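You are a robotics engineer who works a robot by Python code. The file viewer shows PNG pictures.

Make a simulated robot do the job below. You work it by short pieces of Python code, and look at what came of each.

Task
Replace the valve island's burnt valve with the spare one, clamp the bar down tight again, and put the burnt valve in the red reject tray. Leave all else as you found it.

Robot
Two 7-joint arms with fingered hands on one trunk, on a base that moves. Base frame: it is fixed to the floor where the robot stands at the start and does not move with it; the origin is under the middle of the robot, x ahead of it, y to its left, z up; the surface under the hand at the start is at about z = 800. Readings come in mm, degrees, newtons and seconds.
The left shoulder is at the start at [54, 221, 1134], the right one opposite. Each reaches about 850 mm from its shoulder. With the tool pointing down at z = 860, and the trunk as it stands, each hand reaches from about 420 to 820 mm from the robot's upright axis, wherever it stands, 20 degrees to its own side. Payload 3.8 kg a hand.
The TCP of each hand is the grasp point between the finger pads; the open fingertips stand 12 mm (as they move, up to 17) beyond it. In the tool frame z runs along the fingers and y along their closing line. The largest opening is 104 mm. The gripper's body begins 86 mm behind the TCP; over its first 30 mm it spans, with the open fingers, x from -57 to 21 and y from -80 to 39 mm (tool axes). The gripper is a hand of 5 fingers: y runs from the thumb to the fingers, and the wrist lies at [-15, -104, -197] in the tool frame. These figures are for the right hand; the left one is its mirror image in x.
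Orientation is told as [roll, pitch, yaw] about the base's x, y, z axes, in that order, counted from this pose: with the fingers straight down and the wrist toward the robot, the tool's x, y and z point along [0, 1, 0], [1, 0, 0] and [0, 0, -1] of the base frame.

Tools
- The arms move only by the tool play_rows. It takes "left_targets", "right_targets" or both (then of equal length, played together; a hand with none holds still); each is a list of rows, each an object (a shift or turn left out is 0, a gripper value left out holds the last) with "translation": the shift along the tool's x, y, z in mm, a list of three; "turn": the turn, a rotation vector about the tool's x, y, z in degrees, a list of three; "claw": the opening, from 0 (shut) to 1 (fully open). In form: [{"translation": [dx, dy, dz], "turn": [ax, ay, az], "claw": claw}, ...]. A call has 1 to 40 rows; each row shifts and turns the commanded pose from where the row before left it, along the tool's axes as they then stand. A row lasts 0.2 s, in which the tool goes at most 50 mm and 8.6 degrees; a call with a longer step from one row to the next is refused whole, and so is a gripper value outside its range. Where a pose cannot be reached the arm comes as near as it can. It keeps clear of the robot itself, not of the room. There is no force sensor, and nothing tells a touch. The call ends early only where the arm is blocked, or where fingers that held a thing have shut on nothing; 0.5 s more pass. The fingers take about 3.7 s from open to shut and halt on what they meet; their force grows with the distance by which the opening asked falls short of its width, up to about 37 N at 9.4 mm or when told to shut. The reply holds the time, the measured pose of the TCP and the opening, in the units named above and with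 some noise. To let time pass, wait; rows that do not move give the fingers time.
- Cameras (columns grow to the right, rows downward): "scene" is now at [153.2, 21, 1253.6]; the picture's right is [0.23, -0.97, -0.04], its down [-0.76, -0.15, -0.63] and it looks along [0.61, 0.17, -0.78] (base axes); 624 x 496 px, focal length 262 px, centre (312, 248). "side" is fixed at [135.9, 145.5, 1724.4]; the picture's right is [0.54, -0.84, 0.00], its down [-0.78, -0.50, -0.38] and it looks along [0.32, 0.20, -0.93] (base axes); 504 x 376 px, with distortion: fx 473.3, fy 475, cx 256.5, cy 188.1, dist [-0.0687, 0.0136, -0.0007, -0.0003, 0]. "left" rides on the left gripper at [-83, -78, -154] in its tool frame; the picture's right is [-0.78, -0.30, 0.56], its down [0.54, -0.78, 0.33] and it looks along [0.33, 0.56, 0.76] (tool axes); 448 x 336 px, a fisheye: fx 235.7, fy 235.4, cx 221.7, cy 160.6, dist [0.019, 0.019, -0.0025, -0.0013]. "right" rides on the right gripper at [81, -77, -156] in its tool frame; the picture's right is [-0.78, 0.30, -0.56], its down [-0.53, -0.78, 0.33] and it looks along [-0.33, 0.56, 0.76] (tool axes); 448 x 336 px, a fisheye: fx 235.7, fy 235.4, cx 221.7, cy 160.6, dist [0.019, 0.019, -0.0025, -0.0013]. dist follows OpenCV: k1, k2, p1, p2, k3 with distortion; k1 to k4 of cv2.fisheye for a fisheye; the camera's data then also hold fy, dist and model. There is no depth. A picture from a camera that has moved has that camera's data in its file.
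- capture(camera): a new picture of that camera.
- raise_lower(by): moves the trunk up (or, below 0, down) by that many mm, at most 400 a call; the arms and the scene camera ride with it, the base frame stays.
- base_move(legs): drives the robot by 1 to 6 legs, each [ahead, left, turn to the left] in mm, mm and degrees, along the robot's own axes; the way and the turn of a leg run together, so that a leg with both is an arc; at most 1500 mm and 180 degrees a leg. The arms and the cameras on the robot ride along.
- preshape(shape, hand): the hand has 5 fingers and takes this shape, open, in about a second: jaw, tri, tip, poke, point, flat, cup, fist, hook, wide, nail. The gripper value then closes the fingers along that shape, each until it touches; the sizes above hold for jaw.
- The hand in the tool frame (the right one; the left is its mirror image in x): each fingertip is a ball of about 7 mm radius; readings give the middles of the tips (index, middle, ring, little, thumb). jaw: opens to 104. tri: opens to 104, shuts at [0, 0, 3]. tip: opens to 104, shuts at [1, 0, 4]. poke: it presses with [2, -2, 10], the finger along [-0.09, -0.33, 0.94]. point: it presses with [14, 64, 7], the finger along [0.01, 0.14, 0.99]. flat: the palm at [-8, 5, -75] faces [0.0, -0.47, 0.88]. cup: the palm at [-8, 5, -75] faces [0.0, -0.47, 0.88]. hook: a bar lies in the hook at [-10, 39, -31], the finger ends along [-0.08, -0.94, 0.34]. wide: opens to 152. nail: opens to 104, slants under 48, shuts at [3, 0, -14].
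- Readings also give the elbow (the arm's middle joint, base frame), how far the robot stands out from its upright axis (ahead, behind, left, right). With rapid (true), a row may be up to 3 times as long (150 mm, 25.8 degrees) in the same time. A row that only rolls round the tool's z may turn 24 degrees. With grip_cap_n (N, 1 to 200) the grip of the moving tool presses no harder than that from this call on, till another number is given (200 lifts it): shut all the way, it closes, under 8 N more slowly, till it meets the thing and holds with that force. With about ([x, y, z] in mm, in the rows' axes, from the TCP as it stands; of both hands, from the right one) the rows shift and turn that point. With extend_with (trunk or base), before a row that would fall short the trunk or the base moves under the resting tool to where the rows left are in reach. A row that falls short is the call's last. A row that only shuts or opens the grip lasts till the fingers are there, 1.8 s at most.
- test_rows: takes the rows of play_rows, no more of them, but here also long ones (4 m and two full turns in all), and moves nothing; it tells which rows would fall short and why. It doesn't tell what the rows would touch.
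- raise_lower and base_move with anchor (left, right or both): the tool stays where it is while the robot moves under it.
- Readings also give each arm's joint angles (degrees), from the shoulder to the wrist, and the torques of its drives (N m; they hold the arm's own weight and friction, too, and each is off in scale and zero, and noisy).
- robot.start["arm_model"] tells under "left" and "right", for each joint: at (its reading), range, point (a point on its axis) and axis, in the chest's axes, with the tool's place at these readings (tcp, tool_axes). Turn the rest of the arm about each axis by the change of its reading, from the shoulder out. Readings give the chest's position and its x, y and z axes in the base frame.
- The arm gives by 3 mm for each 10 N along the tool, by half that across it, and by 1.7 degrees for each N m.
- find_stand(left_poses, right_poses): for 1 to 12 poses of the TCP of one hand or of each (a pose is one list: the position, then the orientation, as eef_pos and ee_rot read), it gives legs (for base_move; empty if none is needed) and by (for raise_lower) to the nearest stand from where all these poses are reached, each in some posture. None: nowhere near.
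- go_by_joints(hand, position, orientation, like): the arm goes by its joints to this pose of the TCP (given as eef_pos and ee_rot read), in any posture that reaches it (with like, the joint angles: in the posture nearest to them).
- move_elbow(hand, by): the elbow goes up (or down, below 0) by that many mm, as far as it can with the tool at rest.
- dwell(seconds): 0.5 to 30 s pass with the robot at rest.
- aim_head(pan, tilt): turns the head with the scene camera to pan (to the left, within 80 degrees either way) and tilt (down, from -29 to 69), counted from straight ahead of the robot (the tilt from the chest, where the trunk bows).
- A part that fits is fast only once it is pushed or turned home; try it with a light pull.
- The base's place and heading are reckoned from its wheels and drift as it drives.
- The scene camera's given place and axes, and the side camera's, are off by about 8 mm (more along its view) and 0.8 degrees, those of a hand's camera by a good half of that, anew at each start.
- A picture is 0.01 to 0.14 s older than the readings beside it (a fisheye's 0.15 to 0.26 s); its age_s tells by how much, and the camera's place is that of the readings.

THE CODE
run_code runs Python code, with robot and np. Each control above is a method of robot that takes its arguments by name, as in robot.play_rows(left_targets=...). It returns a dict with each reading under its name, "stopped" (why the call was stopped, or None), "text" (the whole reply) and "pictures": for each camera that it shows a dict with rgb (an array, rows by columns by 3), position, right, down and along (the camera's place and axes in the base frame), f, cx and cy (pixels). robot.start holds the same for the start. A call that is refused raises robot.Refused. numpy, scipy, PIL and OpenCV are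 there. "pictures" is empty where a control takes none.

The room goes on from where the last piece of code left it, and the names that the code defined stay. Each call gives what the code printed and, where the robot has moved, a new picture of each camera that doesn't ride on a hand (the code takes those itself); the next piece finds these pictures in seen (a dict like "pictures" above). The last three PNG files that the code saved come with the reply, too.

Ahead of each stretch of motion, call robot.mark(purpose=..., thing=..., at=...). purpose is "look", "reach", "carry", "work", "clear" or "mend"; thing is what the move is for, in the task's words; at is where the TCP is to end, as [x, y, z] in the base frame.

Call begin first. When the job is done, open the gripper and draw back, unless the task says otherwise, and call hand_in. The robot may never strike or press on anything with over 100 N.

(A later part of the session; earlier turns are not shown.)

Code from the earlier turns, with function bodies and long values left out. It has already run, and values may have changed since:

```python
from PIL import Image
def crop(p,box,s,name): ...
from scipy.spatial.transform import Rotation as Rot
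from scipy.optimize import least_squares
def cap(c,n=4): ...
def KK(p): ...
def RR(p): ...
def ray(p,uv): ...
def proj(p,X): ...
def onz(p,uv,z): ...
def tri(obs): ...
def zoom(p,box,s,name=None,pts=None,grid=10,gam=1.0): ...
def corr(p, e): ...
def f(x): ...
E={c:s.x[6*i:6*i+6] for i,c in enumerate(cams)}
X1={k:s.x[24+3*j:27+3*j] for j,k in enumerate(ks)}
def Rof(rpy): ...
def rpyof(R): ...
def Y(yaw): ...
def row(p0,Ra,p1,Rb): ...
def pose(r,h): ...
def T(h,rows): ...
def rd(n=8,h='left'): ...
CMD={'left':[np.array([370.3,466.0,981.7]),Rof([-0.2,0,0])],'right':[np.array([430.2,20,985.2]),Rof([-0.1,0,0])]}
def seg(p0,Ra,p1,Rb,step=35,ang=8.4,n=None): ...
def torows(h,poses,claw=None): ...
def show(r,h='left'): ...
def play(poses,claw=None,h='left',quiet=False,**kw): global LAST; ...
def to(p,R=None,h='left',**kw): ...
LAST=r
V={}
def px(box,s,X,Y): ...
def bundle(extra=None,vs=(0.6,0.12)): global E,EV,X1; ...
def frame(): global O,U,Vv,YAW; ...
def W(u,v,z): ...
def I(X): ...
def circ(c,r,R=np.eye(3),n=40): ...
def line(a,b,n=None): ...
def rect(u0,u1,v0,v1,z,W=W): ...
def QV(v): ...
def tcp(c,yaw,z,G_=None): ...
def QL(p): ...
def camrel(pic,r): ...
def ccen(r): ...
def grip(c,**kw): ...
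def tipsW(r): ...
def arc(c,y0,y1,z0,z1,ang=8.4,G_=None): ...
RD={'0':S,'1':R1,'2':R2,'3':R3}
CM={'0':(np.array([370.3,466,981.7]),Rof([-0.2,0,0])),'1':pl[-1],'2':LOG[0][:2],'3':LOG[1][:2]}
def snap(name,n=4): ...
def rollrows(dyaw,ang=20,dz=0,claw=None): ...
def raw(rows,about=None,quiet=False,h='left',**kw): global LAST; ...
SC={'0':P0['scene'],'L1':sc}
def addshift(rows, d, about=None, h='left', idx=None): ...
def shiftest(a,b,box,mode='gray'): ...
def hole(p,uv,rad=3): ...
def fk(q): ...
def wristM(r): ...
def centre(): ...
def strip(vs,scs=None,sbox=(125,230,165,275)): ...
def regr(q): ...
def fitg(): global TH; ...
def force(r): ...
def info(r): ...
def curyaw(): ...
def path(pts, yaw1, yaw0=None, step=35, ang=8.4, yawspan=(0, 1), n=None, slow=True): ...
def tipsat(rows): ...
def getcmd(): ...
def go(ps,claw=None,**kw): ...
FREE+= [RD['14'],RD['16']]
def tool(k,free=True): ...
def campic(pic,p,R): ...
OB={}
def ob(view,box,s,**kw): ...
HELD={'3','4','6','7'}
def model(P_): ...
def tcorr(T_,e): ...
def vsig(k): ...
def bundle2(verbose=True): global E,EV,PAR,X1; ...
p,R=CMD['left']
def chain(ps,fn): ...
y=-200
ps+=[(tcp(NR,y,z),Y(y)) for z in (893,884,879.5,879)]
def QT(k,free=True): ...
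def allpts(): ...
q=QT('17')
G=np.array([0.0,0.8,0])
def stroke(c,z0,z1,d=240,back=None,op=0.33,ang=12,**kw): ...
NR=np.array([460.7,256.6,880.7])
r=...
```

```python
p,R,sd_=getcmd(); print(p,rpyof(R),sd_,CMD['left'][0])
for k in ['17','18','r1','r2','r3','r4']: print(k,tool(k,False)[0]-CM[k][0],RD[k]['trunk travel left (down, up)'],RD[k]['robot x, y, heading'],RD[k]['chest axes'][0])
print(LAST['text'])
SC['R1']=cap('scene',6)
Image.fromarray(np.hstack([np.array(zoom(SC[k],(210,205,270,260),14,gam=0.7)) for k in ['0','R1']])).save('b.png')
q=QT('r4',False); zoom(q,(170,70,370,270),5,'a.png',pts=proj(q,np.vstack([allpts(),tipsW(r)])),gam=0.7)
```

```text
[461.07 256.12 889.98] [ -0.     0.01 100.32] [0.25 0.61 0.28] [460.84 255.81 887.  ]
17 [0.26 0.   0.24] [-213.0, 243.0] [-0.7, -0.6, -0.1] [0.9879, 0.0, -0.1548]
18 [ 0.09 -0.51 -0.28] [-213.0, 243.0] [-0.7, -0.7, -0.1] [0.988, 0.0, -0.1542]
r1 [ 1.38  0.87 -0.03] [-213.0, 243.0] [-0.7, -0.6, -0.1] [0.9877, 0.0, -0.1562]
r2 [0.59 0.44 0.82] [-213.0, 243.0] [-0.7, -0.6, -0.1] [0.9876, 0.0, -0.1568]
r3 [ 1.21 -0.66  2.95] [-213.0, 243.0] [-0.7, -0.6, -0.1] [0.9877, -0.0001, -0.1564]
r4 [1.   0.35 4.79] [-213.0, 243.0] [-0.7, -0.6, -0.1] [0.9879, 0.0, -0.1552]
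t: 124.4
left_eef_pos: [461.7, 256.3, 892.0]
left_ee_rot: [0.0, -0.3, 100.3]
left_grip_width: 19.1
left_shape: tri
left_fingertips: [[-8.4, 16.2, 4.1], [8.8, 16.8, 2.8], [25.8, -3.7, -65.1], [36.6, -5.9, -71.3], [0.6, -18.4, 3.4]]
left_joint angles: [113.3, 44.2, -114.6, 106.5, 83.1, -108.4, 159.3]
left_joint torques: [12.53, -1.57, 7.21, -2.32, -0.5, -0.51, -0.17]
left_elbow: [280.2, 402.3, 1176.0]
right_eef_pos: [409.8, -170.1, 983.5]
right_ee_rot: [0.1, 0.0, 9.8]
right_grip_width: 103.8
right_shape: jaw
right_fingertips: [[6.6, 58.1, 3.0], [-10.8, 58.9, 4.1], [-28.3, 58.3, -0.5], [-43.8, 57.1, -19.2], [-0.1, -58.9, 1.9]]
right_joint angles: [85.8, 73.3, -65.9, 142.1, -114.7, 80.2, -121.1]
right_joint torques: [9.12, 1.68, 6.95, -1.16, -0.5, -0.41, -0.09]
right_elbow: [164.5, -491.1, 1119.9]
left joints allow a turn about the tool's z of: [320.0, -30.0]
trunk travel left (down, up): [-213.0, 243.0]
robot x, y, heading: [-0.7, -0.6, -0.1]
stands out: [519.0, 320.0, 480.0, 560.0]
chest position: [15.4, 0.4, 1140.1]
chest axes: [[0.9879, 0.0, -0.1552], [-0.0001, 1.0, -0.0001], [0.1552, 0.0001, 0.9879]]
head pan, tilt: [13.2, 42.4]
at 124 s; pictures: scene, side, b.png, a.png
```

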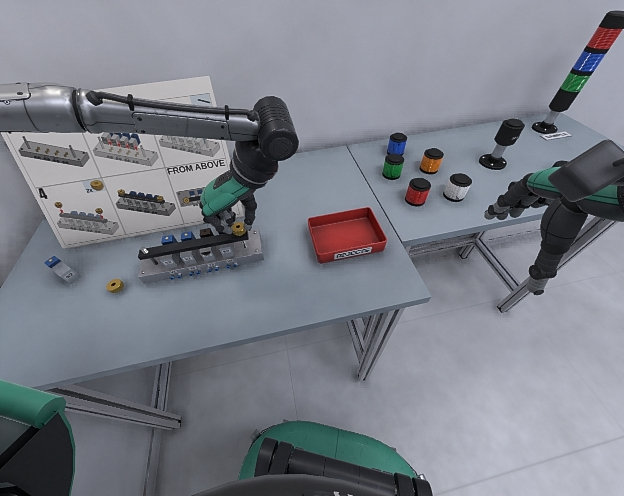

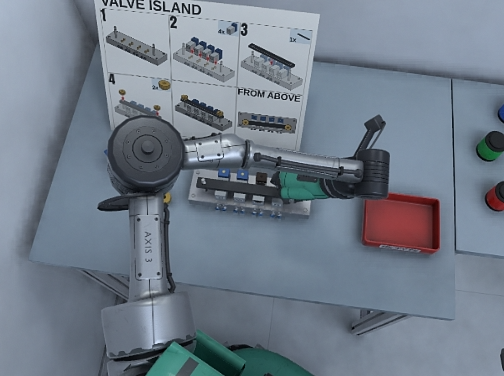

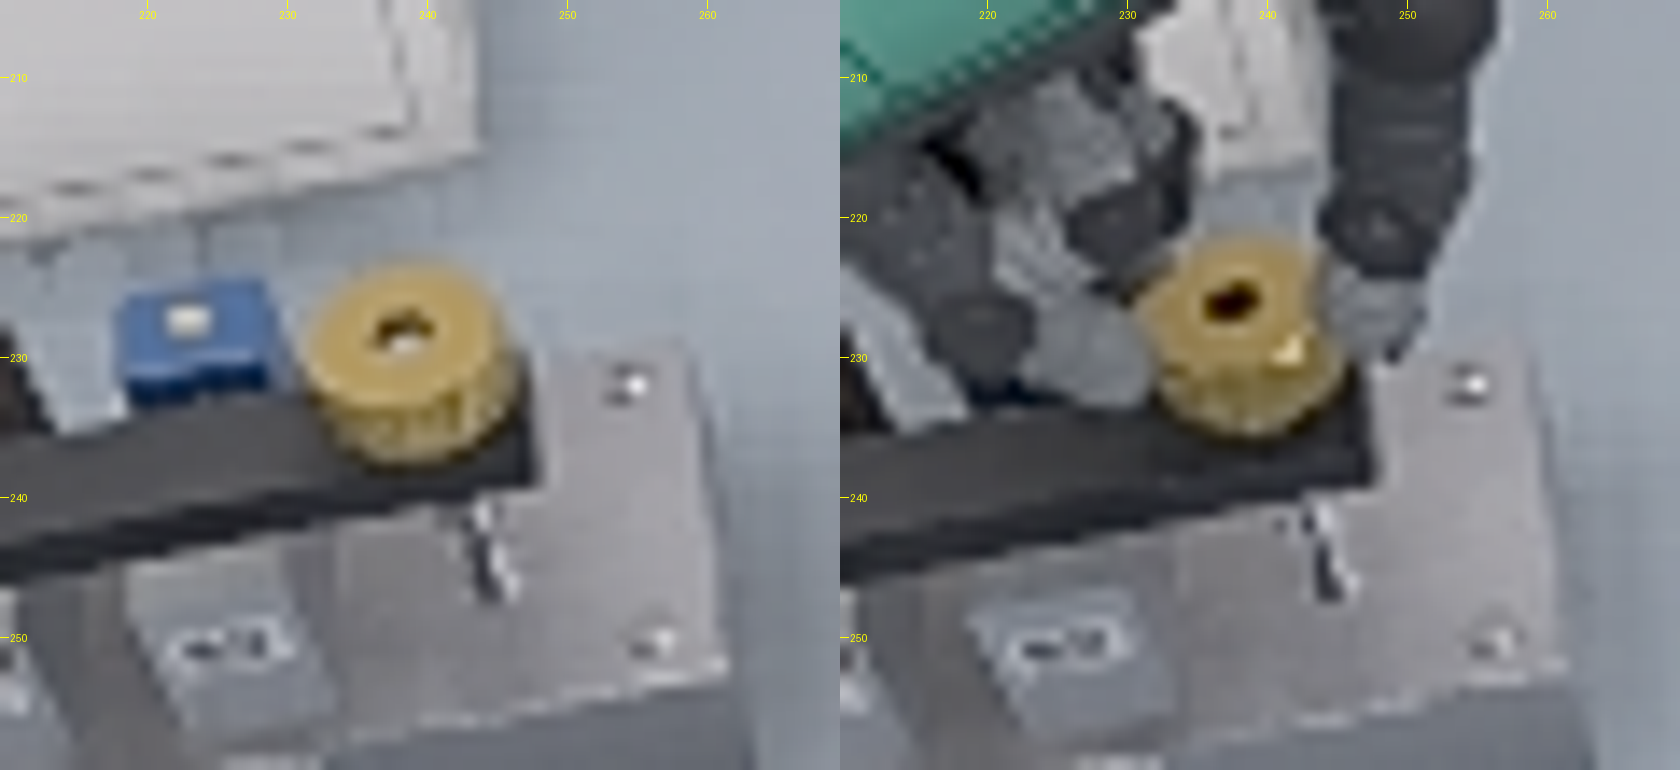

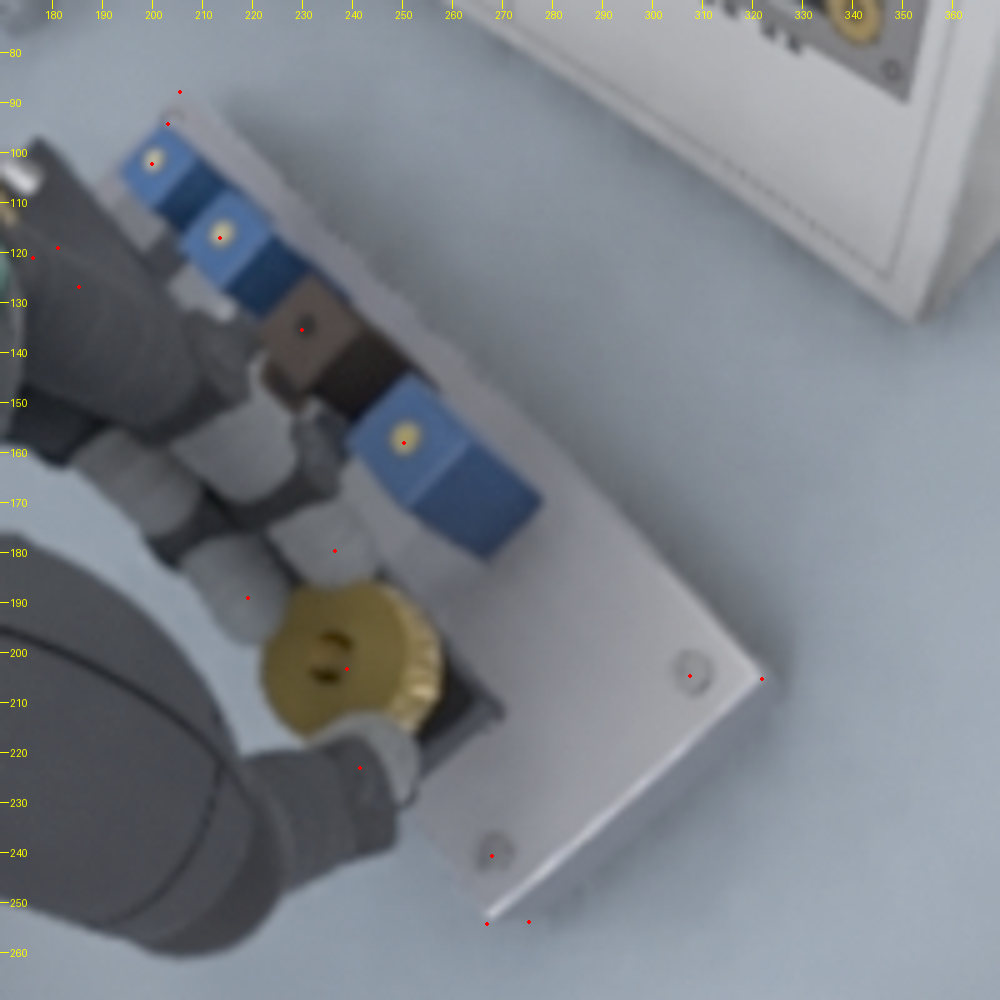

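```python
from scipy.ndimage import map_coordinates, gaussian_filter
def findcirc(pic,q,X,rad,search=3.0,chan=None,R=np.eye(3),sign=0):
    x=pic['rgb'].astype(float); x=x.mean(2) if chan is None else x@np.array(chan,float)
    x=gaussian_filter(x,0.5); gy,gx=np.gradient(x)
    c=proj(q,X); e=proj(q,circ(X,rad,R,32)); t=np.roll(e,-1,0)-np.roll(e,1,0); n=np.c_[t[:,1],-t[:,0]]; n/=np.linalg.norm(n,axis=1)[:,None]
    n*=np.sign(((e-c)*n).sum(1))[:,None]
    ds=np.arange(-search,search+.01,0.1); D=np.stack(np.meshgrid(ds,ds),-1).reshape(-1,2)
    pts=e[None]+D[:,None]; co=[pts[...,1],pts[...,0]]
    g=map_coordinates(gx,co,order=1)*n[:,0]+map_coordinates(gy,co,order=1)*n[:,1]
    g=np.abs(g) if sign==0 else g*sign
    sc=(np.sign(g)*np.sqrt(np.abs(g))).mean(1); i=sc.argmax()
    return c+D[i],sc[i]
def feats(k,names,q=None,search=3):
    q=q or QT(k,False); o={}
    for n in names:
        if n[:3]=='led' and (n!='led3' or SWAPPED): uv,s=findcirc(V[k],q,X1[n],3,search,chan=[.5,.5,-.5],sign=-1)
        elif n=='led3': uv,s=findcirc(V[k],q,X1[n],3,search,sign=1)
        else: uv,s=findcirc(V[k],q,X1[n],4.3,search)
        o[n]=uv
    return o
SWAPPED=False
def pnp(k,o,sg=None,T0=None):
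    T0=T0 or tool(k,False); sg=np.array(sg if sg is not None else [1,1,1,.12,.12,2]); kk=list(o)
    def f(e): return np.r_[e/sg,((proj(corr(campic(V[k],*tcorr(T0,e)),E['left']),[X1[n] for n in kk])-np.array([o[n] for n in kk]))/0.3).ravel()]
    s=least_squares(f,np.zeros(6),loss='soft_l1',f_scale=2); T1=tcorr(T0,s.x)
    return T1,corr(campic(V[k],*T1),E['left']),s.x,np.abs(s.fun[6:]).max()*0.3
def nutz(k,q,c,z0):
    X=np.r_[c[:2],z0]; uv,s=findcirc(V[k],q,X,4.0,5,chan=[1,0,0],sign=1)
    zs=np.arange(z0-10,z0+10,.05); P_=proj(q,np.c_[np.tile(c[:2],(len(zs),1)),zs]); d=np.linalg.norm(P_-uv,axis=1)
    return zs[d.argmin()].round(2),d.min().round(2),uv
for k,z0 in [('17',881),('18',882),('r1',883),('r2',884.5),('r3',885.5),('r4',886)]:
    o=feats(k,['led3','led4','sBR'] if k=='17' else ['led1','led2','led3','led4','sBR','sFR'],search=4)
    T1,q,e,m=pnp(k,o); print(k,T1[0],e,round(m,2),nutz(k,q,X1['nutR'],z0))
```

```text
17 [461.62 255.88 879.86] [ 0.75  0.22 -0.62 -0.03 -0.02  0.08] 0.61 (np.float64(881.5), np.float64(0.18), array([231.74, 199.46]))
18 [460.72 255.4  880.08] [ 0.58  0.02 -0.05 -0.03  0.07  3.28] 0.67 (np.float64(881.9), np.float64(1.04), array([230.92, 199.8 ]))
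r1 [461.85 256.71 882.14] [ 0.35  0.08 -0.66 -0.01  0.01  2.77] 0.42 (np.float64(883.3), np.float64(0.03), array([230.93, 201.04]))
r2 [460.95 255.75 883.59] [ 0.55 -0.42 -0.02  0.    0.02  2.26] 0.41 (np.float64(884.5), np.float64(0.32), array([231.7 , 199.88]))
r3 [462.31 255.66 887.  ] [-0.34  0.46 -0.06 -0.04 -0.   -0.1 ] 0.72 (np.float64(885.7), np.float64(0.06), array([231.93, 200.51]))
r4 [460.98 255.76 891.45] [ 0.91 -0.24  0.34 -0.01  0.01 -0.07] 0.24 (np.float64(886.2), np.float64(0.06), array([236.01, 201.08]))
at 124 s; pictures: none, as the robot has not moved
```

```python
CMD['left']=[np.array([461.0,255.9,891.0]),Y(100.3)]
rows=addshift([{'claw':0.34}]+rollrows(-130,16),np.array([460.8,256.6,884.0])-centre())
r=raw(rows,about=G); info(r)
snap('r5'); q=QT('r5',False); zoom(q,(170,90,370,290),5,'a.png',pts=proj(q,np.vstack([allpts(),tipsW(r)])),gam=0.7)
print(tool('r5',False)[0],nutz('r5',q,X1['nutR'],886))
```

```text
t 127.7 stop None pos [461.6, 256.9, 882.6] rot [0.1, -0.2, -29.8] | cmd [460.1 257.  884. ] [  0.    0.  -29.7] w 36.6
   tips [-8.7, 25.0, 4.2] [8.5, 23.9, 3.5] [-0.3, -26.4, 3.0] q [119.1, 83.8, -121.0, 124.5, 76.1, -43.5, 15.3] tau [7.11, -3.38, 7.86, -0.58, -0.07, 0.88, -0.21] elbow [112.5, 508.4, 1139.2] chest [14.5, 0.2, 1141.0]
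    ["left joints allow a turn about the tool's z of: [190.0, -140.0]"]
   F [ 1.2 -0.6 -0.9] M [-0.9  -0.02  0.03] FK [460.58 256.27 881.  ] [  0.12  -0.17 -29.91] FK-cmd [ 0.48 -0.72 -3.  ] read-cmd [ 1.49 -0.1  -1.4 ]
[461.71 256.4  883.26] (np.float64(887.9), np.float64(0.77), array([229.41, 200.  ]))
at 128 s; pictures: scene, side, a.png
```

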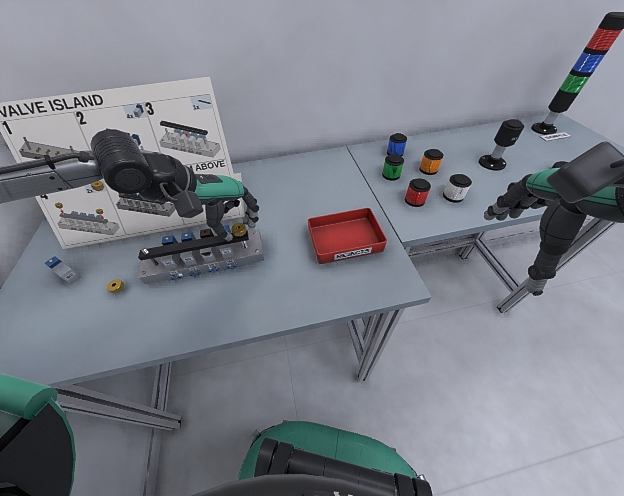

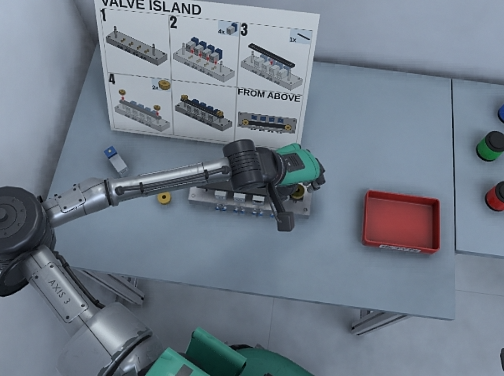

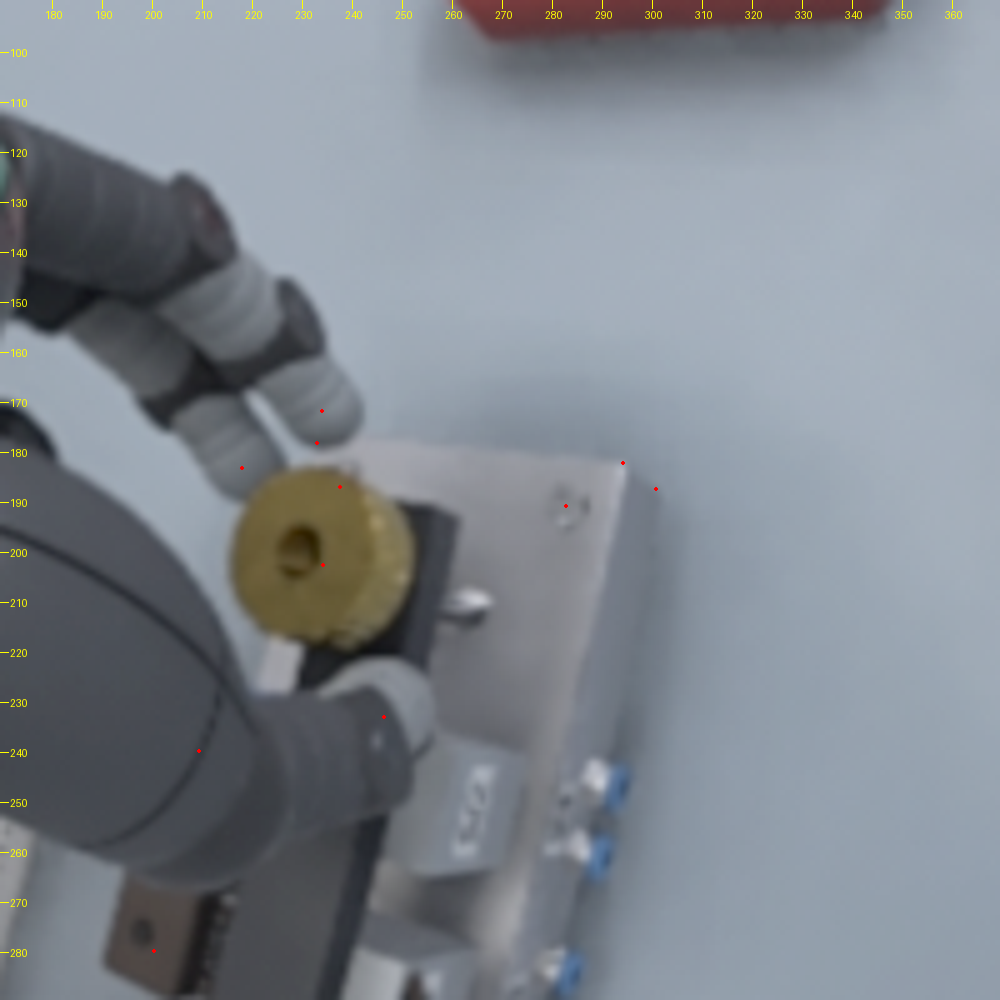

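```python
FREE.append(RD['r5']); fitg()
r=raw([{'claw':0.0}]+rollrows(70,10,dz=3.5),about=G,grip_cap_n=14); info(r)
snap('r6'); q=QT('r6',False); nz=nutz('r6',q,X1['nutR'],888); print(tool('r6',False)[0],nz)
strip(['r5','r6'])
```

```text
t 130.7 stop None pos [461.1, 257.7, 886.7] rot [-0.3, -0.2, 40.5] | cmd [460.2 256.1 887.5] [ 0.   0.  40.3] w 19.6
   tips [-7.7, 15.3, 3.3] [8.9, 15.2, 3.7] [0.9, -18.9, 2.5] q [114.4, 64.0, -116.8, 129.0, 51.3, -87.0, 109.9] tau [9.8, -2.33, 7.19, 0.05, -0.19, -0.13, -0.25] elbow [203.0, 473.6, 1166.5] chest [13.8, 0.9, 1142.4]
    ["left joints allow a turn about the tool's z of: [260.0, -70.0]"]
   F [-2.7 -1.5  1.6] M [-0.3   0.05  0.02] FK [460.55 256.12 881.99] [-0.12 -0.12 40.52] FK-cmd [ 0.36  0.04 -5.51] read-cmd [ 0.91  1.62 -0.8 ]
[460.85 256.88 886.21] (np.float64(888.85), np.float64(0.56), array([230.56, 200.5 ]))
at 131 s; pictures: scene, side, a.png
```

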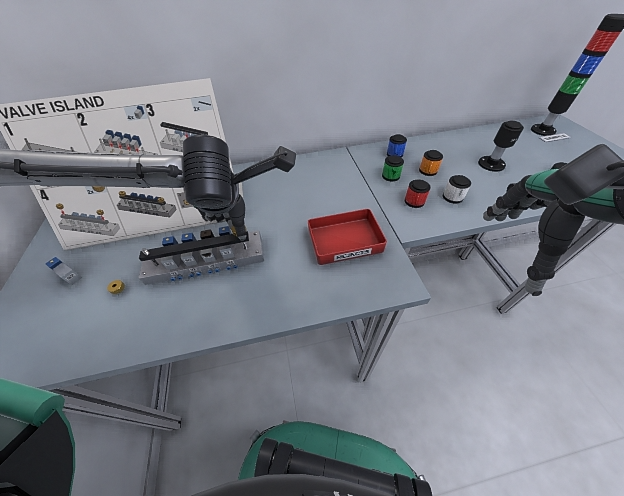

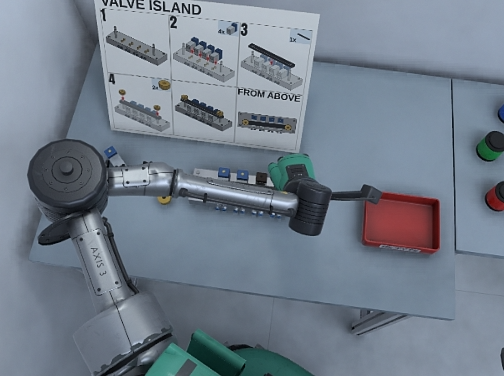

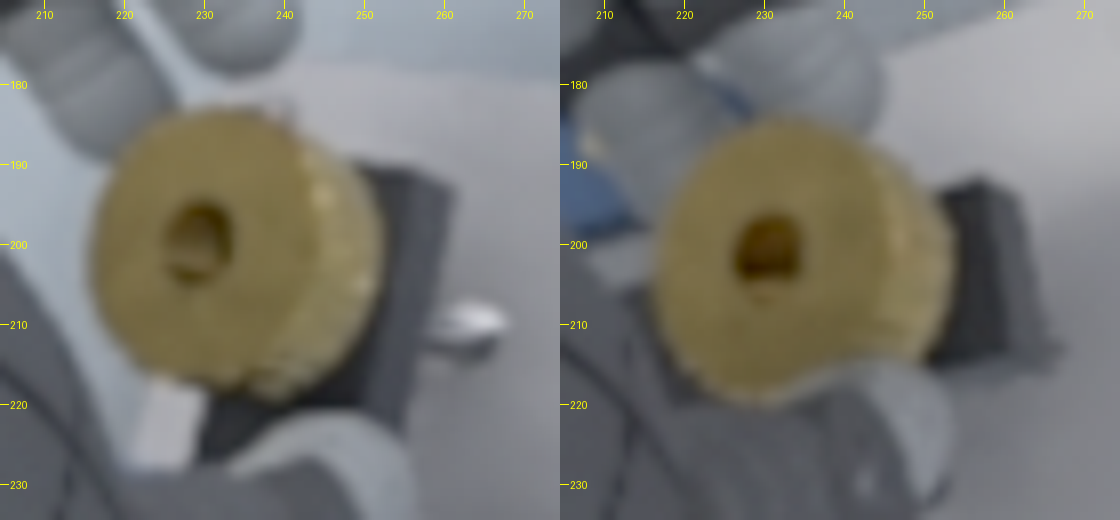

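```python
def fkW(r):
    ax,pt,p,R,_=fk(r['left_joint angles']); C=np.array(r['chest axes']).T
    return C@p+np.array(r['chest position']),C@R
def info(r):
    m,_,_=wristM(r); p,R=fkW(r); print('   F',force(r).round(1),'M',m,'FK-cmd',p-CMD['left'][0],'read-cmd',np.array(r['left_eef_pos'])-CMD['left'][0],'pitch',r['chest axes'][2][0])
d=np.array([fkW(RD[k])[0]-tool(k,False)[0] for k in RD]); print(d.mean(0),d.std(0))
d=np.array([wristM(RD[k])[1]-tool(k,False)[0] for k in RD]); print(d.mean(0),d.std(0))
PR=W(168,-35,800); print(PR)
robot.mark(purpose='carry',thing='right clamp nut',at=[round(PR[0]),round(PR[1]),816])
p,R=CMD['left']; p=p+[0.6,0.4,0]
ps=[(p+[0,0,z],R) for z in (2.5,7,13,20)]
ps=chain(ps,lambda:path([W(120,-8,912),W(158,-28,880),W(168,-35,840),W(168,-35,821)],10,yaw0=40.3,step=28))
ps+=[(W(168,-35,z),Y(10)) for z in (818,817)]
r=go(ps,grip_cap_n=10)
snap('r7'); strip(['r6','r7','15'])
```

```text
[-0.99  0.29 -0.06] [0.64 0.78 0.92]
[-0.96 -0.31 -0.67] [0.53 0.6  1.32]
[461.03 173.16 800.  ]
t 133.4 stop None pos [460.7, 172.5, 815.8] rot [0.2, 0.1, 10.2] | cmd [461.  173.2 817. ] [ 0.  0. 10.] w 21.1
   tips [-7.7, 16.1, 2.8] [8.8, 14.9, 3.1] [1.1, -19.9, 3.0] q [107.5, 55.5, -122.0, 127.5, 38.2, -68.3, 98.8] tau [10.08, -0.05, 6.87, 0.29, -0.75, 0.01, -0.14] elbow [242.1, 447.2, 1146.8] chest [15.5, 0.1, 1139.8]
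    ["left joints allow a turn about the tool's z of: [50.0, -90.0]"]
   F [-0.  -0.2  0.1] M [-0.9  -0.16  0.04] FK-cmd [ 0.47  0.1  -0.12] read-cmd [-0.33 -0.66 -1.2 ] pitch 0.1559
at 133 s; pictures: scene, side, a.png
```

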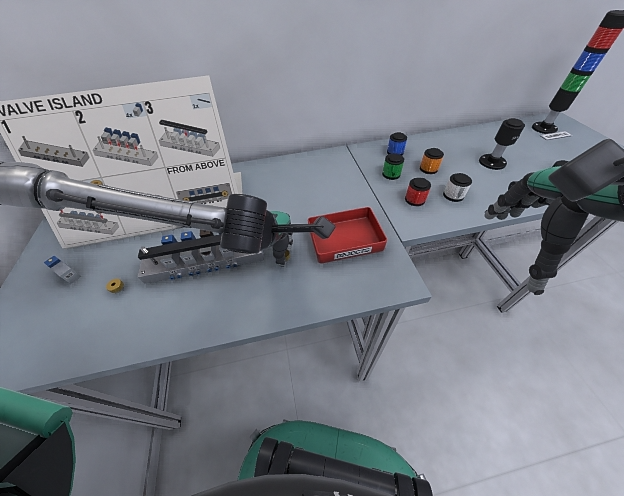

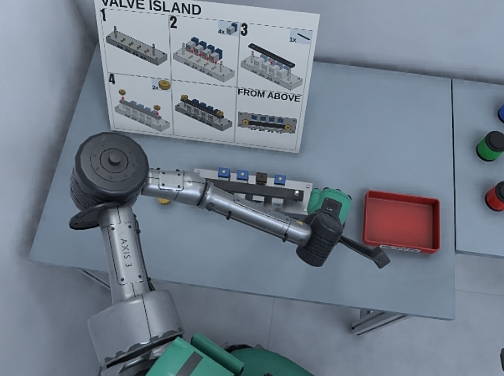

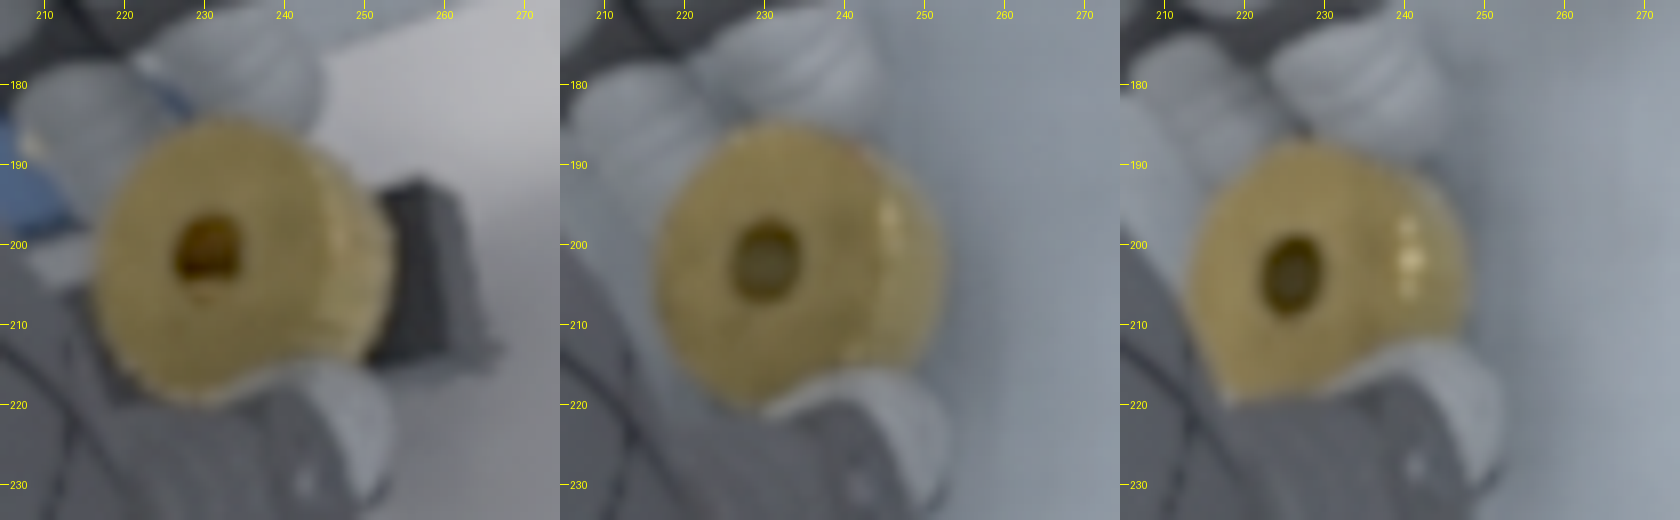

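```python
p,R=CMD['left']
r=go([(p-[0,0,1.2],R),(p-[0,0,1.2],R)],[None,0.38]); PICKR=(CMD['left'][0].copy(),R.copy())
snap('r8'); strip(['r7','r8','16'])
for k,names in [('r3',['led1','led2','led3','led4','sBR','sFR']),('r4',['led1','led2','led3','led4','sBR','sFR'])]:
    OB[k]=feats(k,names); HELD.add(k)
bundle2(False)
def QB(k): return corr(campic(V[k],*tcorr(tool(k,k not in HELD),EV[k])),E['left'])
def box(u0,u1,v0,v1,z0,z1,W=W): return np.vstack([rect(u0,u1,v0,v1,z0,W),rect(u0,u1,v0,v1,z1,W)]+[line(W(u,v,z0),W(u,v,z1)) for u in (u0,u1) for v in (v0,v1)])
def valve(u,W=W,z=824.3): return np.vstack([box(u-11,u+11,-20,20,z,z+30,W),box(u-10,u+10,20,36,z+2,z+38.5,W)])
M=np.vstack([box(-106,106,-10,10,854.3,863.3),valve(-57),valve(57),valve(19)]+[circ(W(u,0,z),4,n=16) for u in (-92,92) for z in (863.3,877)])
q=QB('16'); zoom(q,(225,0,345,120),10,'b.png',pts=proj(q,M),gam=0.7)
q=QB('17'); zoom(q,(220,105,340,235),10,'c.png',pts=proj(q,M),gam=0.7)
```

```text
t 135.1 stop None pos [462.4, 173.2, 815.4] rot [0.1, 0.1, 10.3] | cmd [461.  173.2 815.8] [ 0.  0. 10.] w 40.5
   tips [-9.7, 27.0, 4.8] [8.5, 26.9, 3.9] [0.0, -28.2, 2.5] q [107.3, 55.4, -122.0, 127.3, 38.0, -68.2, 99.0] tau [10.12, -0.27, 6.78, -0.01, -0.6, -0.05, -0.18] elbow [242.7, 447.6, 1143.9] chest [15.5, 0.1, 1139.8]
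    ["left joints allow a turn about the tool's z of: [50.0, -90.0]"]
   F [-0.2  0.1 -0.3] M [-0.74 -0.07  0.02] FK-cmd [ 1.19  0.07 -0.02] read-cmd [ 1.37  0.04 -0.4 ] pitch 0.1558
cost 41.23043552825087 202
scene [-1.62  1.56 -0.11 -0.18 -0.04  0.84] [2.44 3.99 2.78 0.39 0.29 0.17]
side [ 0.81  1.39 -3.94 -0.11  0.25  0.22] [4.3  4.74 2.78 0.29 0.26 0.15]
left [-7.71  1.83  9.26 -0.43 -0.62  0.25] [0.74 0.59 0.95 0.12 0.14 0.12]
right [ 2.45  1.01  2.3   0.26  0.18 -0.06] [2.38 2.12 2.21 0.31 0.34 0.33]
ox=423.09(0.24) oy=340.63(0.23) yaw=24.60(0.12) hs=91.98(0.21) zn=880.65(1.08) pit=37.93(0.10) lv=28.99(0.17) lz=864.01(1.09) su=115.08(0.24) svb=35.98(0.17) svf=-15.93(0.17) sz=826.25(1.11) cu=124.61(0.31) cvb=45.46(0.31) cvf=-25.45(0.36) cz=824.34(1.19) tz=802.44(1.88) ax=344.12(0.90) ay=641.52(2.27) az=838.40(2.86) bx=338.42(1.11) by=592.58(2.67) bz=829.11(3.64) dx=317.96(1.03) dy=599.38(2.66) dz=829.62(3.57)
[384.8  424.26 880.65] [461.39 256.99 880.65]
at 135 s; pictures: scene, side, a.png, b.png, c.png
```

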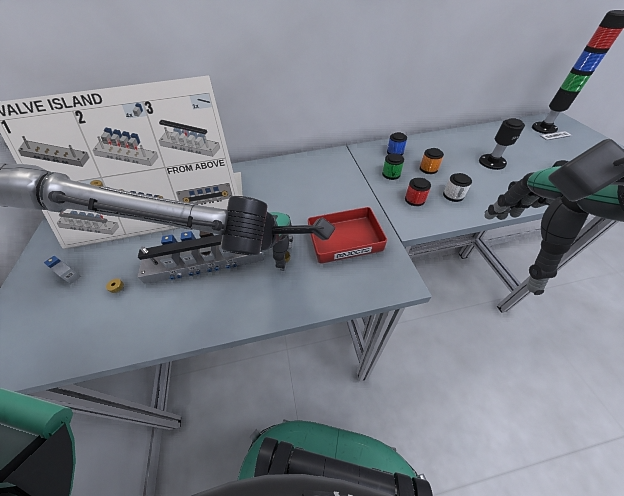

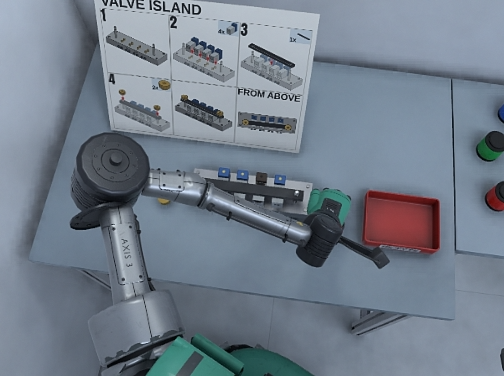

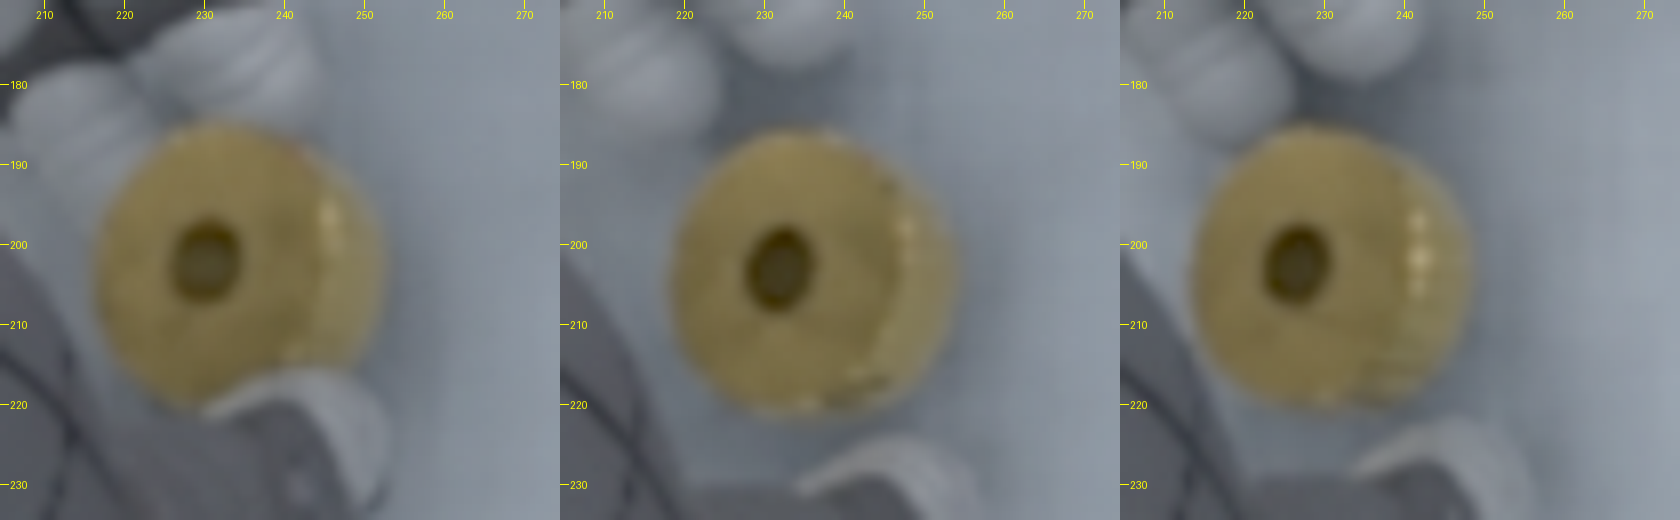

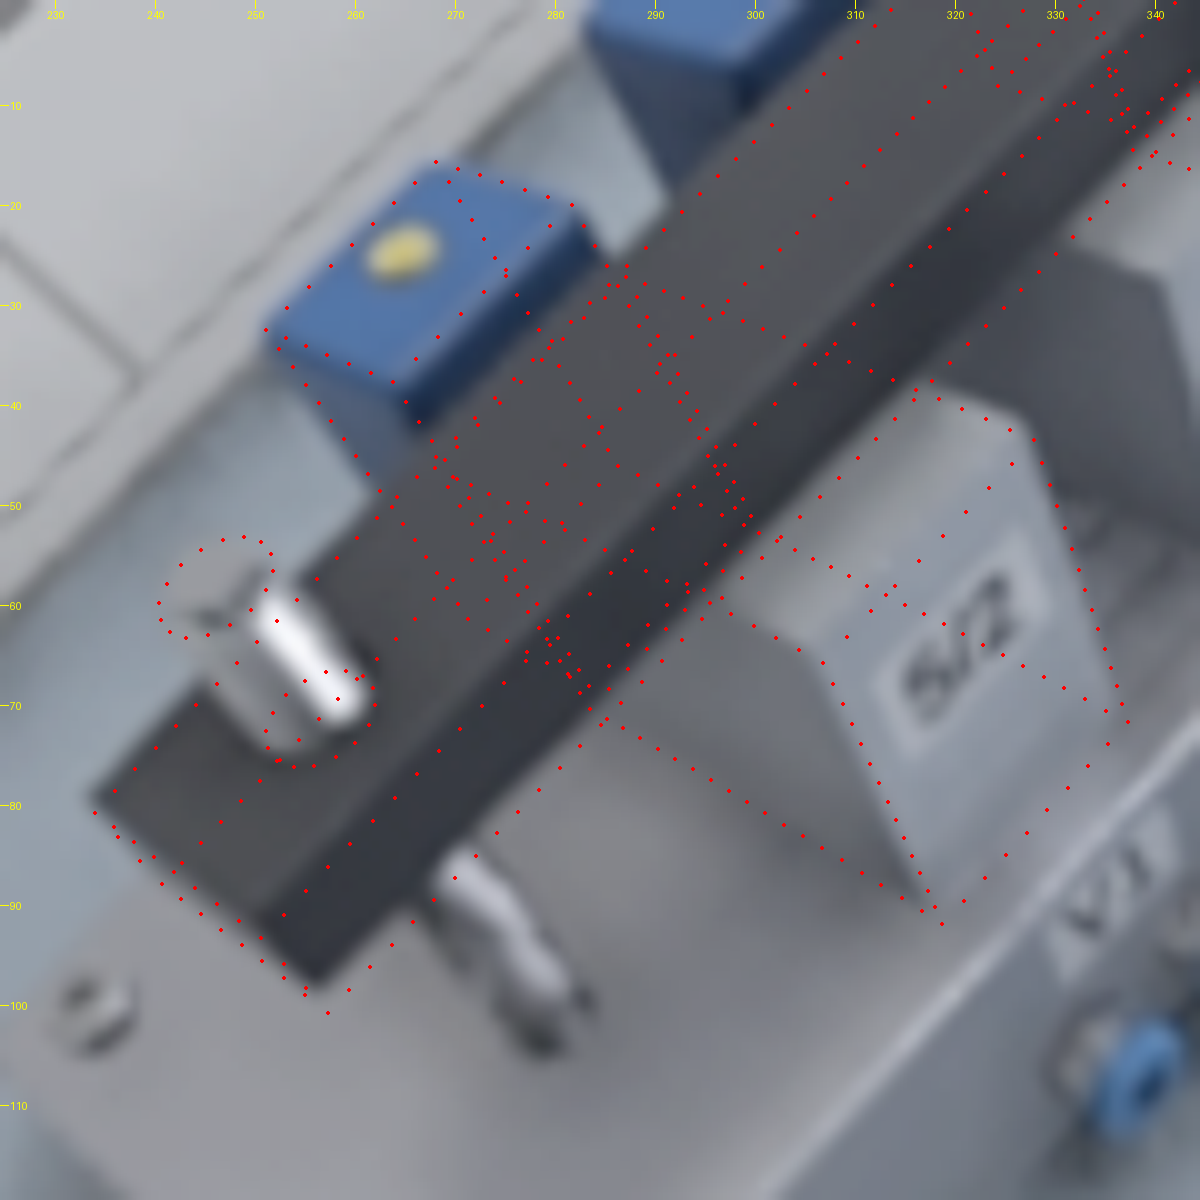

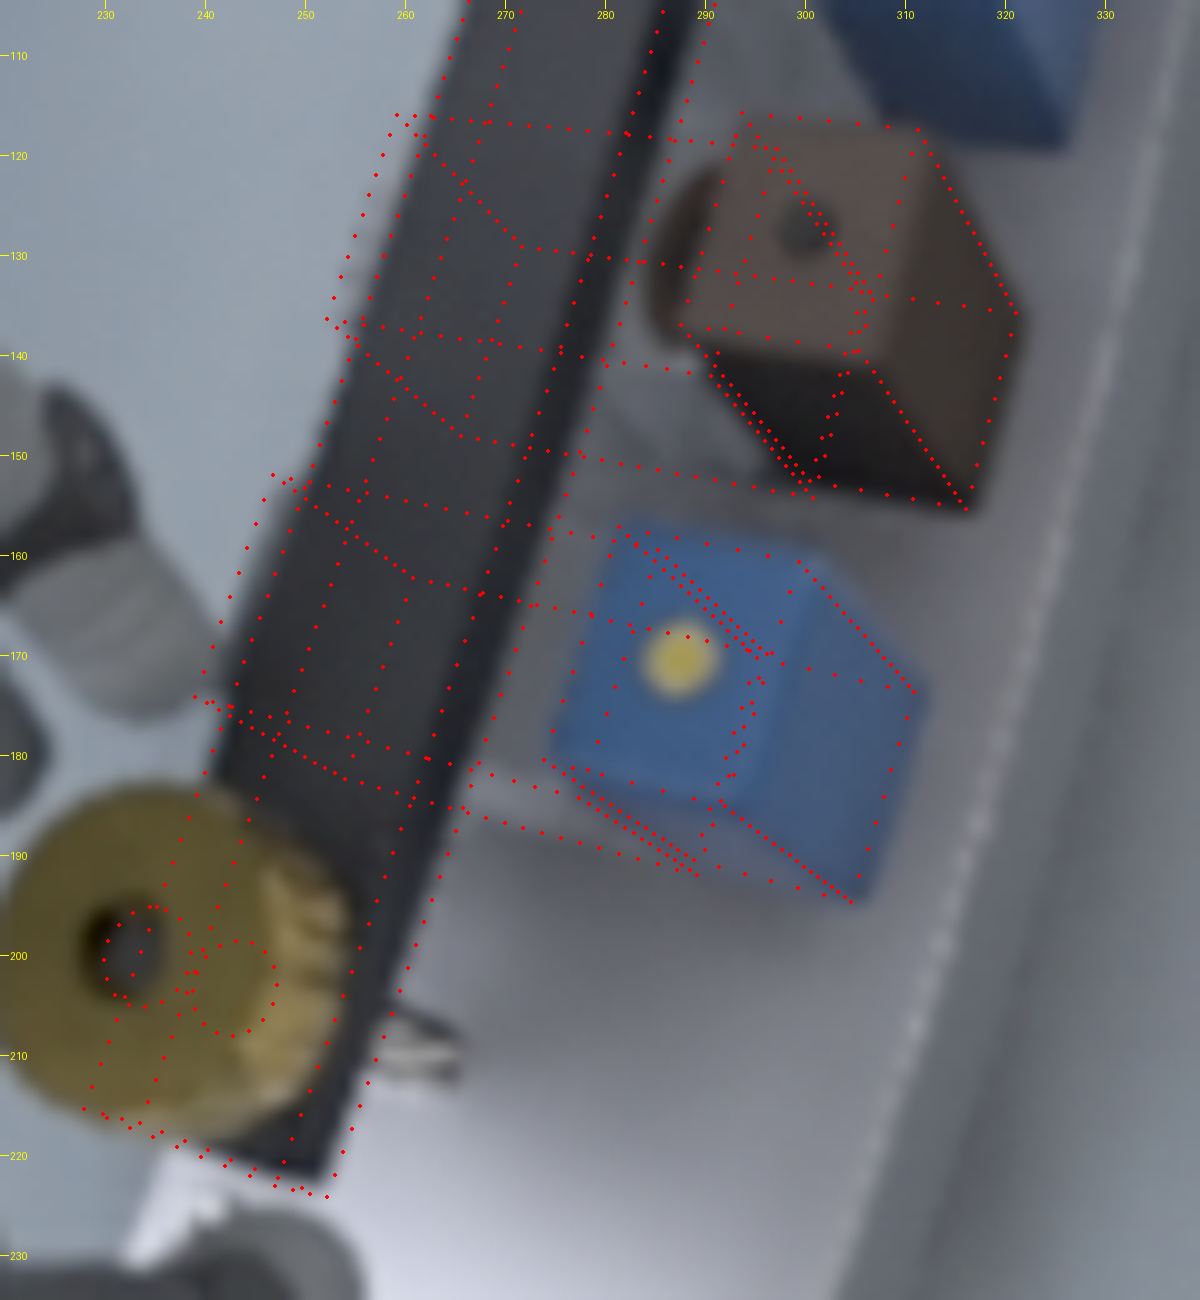

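```python
FREE.append(RD['r8']); fitg()
YB=YAW-180
RB=Y(YB)@Rot.from_rotvec([-2,0,0],degrees=True).as_matrix()
def est(k=None):
    # fused estimate of the tool's place
    k=k or list(RD)[-1]; p,R=tool(k,False); return (2*p+fkW(RD[k])[0]+[1,-0.3,0])/3,R
def resync(gain=0.6):
    p,R=est(); d=p-CMD['left'][0]; rv=Rot.from_matrix(R@CMD['left'][1].T).as_rotvec(degrees=True)
    print('resync',d,rv); CMD['left']=[CMD['left'][0]+gain*d,Rot.from_rotvec(rv*gain*np.array([0.5,0.5,1]),degrees=True).as_matrix()@CMD['left'][1]]
resync()
robot.mark(purpose='reach',thing='clamp bar',at=W(0,0,867).round().tolist())
p,R=CMD['left']; PICKR=(p.copy(),R.copy())
ps=[(p+[0,0,8],R),(p+[0,0,26],R)]
ps=chain(ps,lambda:path([W(160,-32,885),W(110,-15,912),W(30,-2,908),W(0,0,892)],YB))
ps+=[(W(0,0,z),RB) for z in (884,879,878)]
r=go(ps,[None]*4+[0.28]*(len(ps)-4))
snap('b1'); q=QT('b1',False)
def valve(u,W=W,z=825.5): return np.vstack([box(u-11,u+11,-20,20,z,z+30,W),box(u-10,u+10,20,36,z+1,z+37,W)])
M=np.vstack([rect(-106,106,-10,10,864)]+[circ(W(u,0,z),4,n=16) for u in (-92,92) for z in (864,877.5)])
zoom(q,(170,130,400,300),6,'a.png',pts=proj(q,np.vstack([M,allpts(),tipsW(r)])),gam=0.7)
SC['b1']=cap('scene',5); zoom(SC['b1'],(125,200,275,290),10,'b.png',gam=0.7)
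print(I(est()[0]))
```

```text
resync [ 1.35 -0.1   0.12] [0.12 0.11 0.32]
t 140.3 stop None pos [422.6, 340.7, 878.2] rot [0.0, -2.0, -155.4] | cmd [423.1 340.6 878. ] [   0.    -2.  -155.4] w 28.9
   tips [-8.4, 22.4, 3.2] [8.6, 21.8, 4.0] [0.3, -22.1, 3.2] q [110.9, 59.5, -117.2, 83.0, 125.7, -102.3, -135.5] tau [11.65, -2.04, 7.05, -1.81, 0.55, -0.44, -0.16] elbow [224.8, 458.1, 1156.0] chest [14.8, -0.8, 1141.0]
    ["left joints allow a turn about the tool's z of: [50.0, -280.0]"]
   F [ 0.8  0.  -0.3] M [-0.66  0.01 -0.06] FK-cmd [-0.19 -0.34  0.78] read-cmd [-0.49  0.07  0.2 ] pitch 0.1546
[  0.29   0.3  878.26]
at 140 s; pictures: scene, side, a.png, b.png
```

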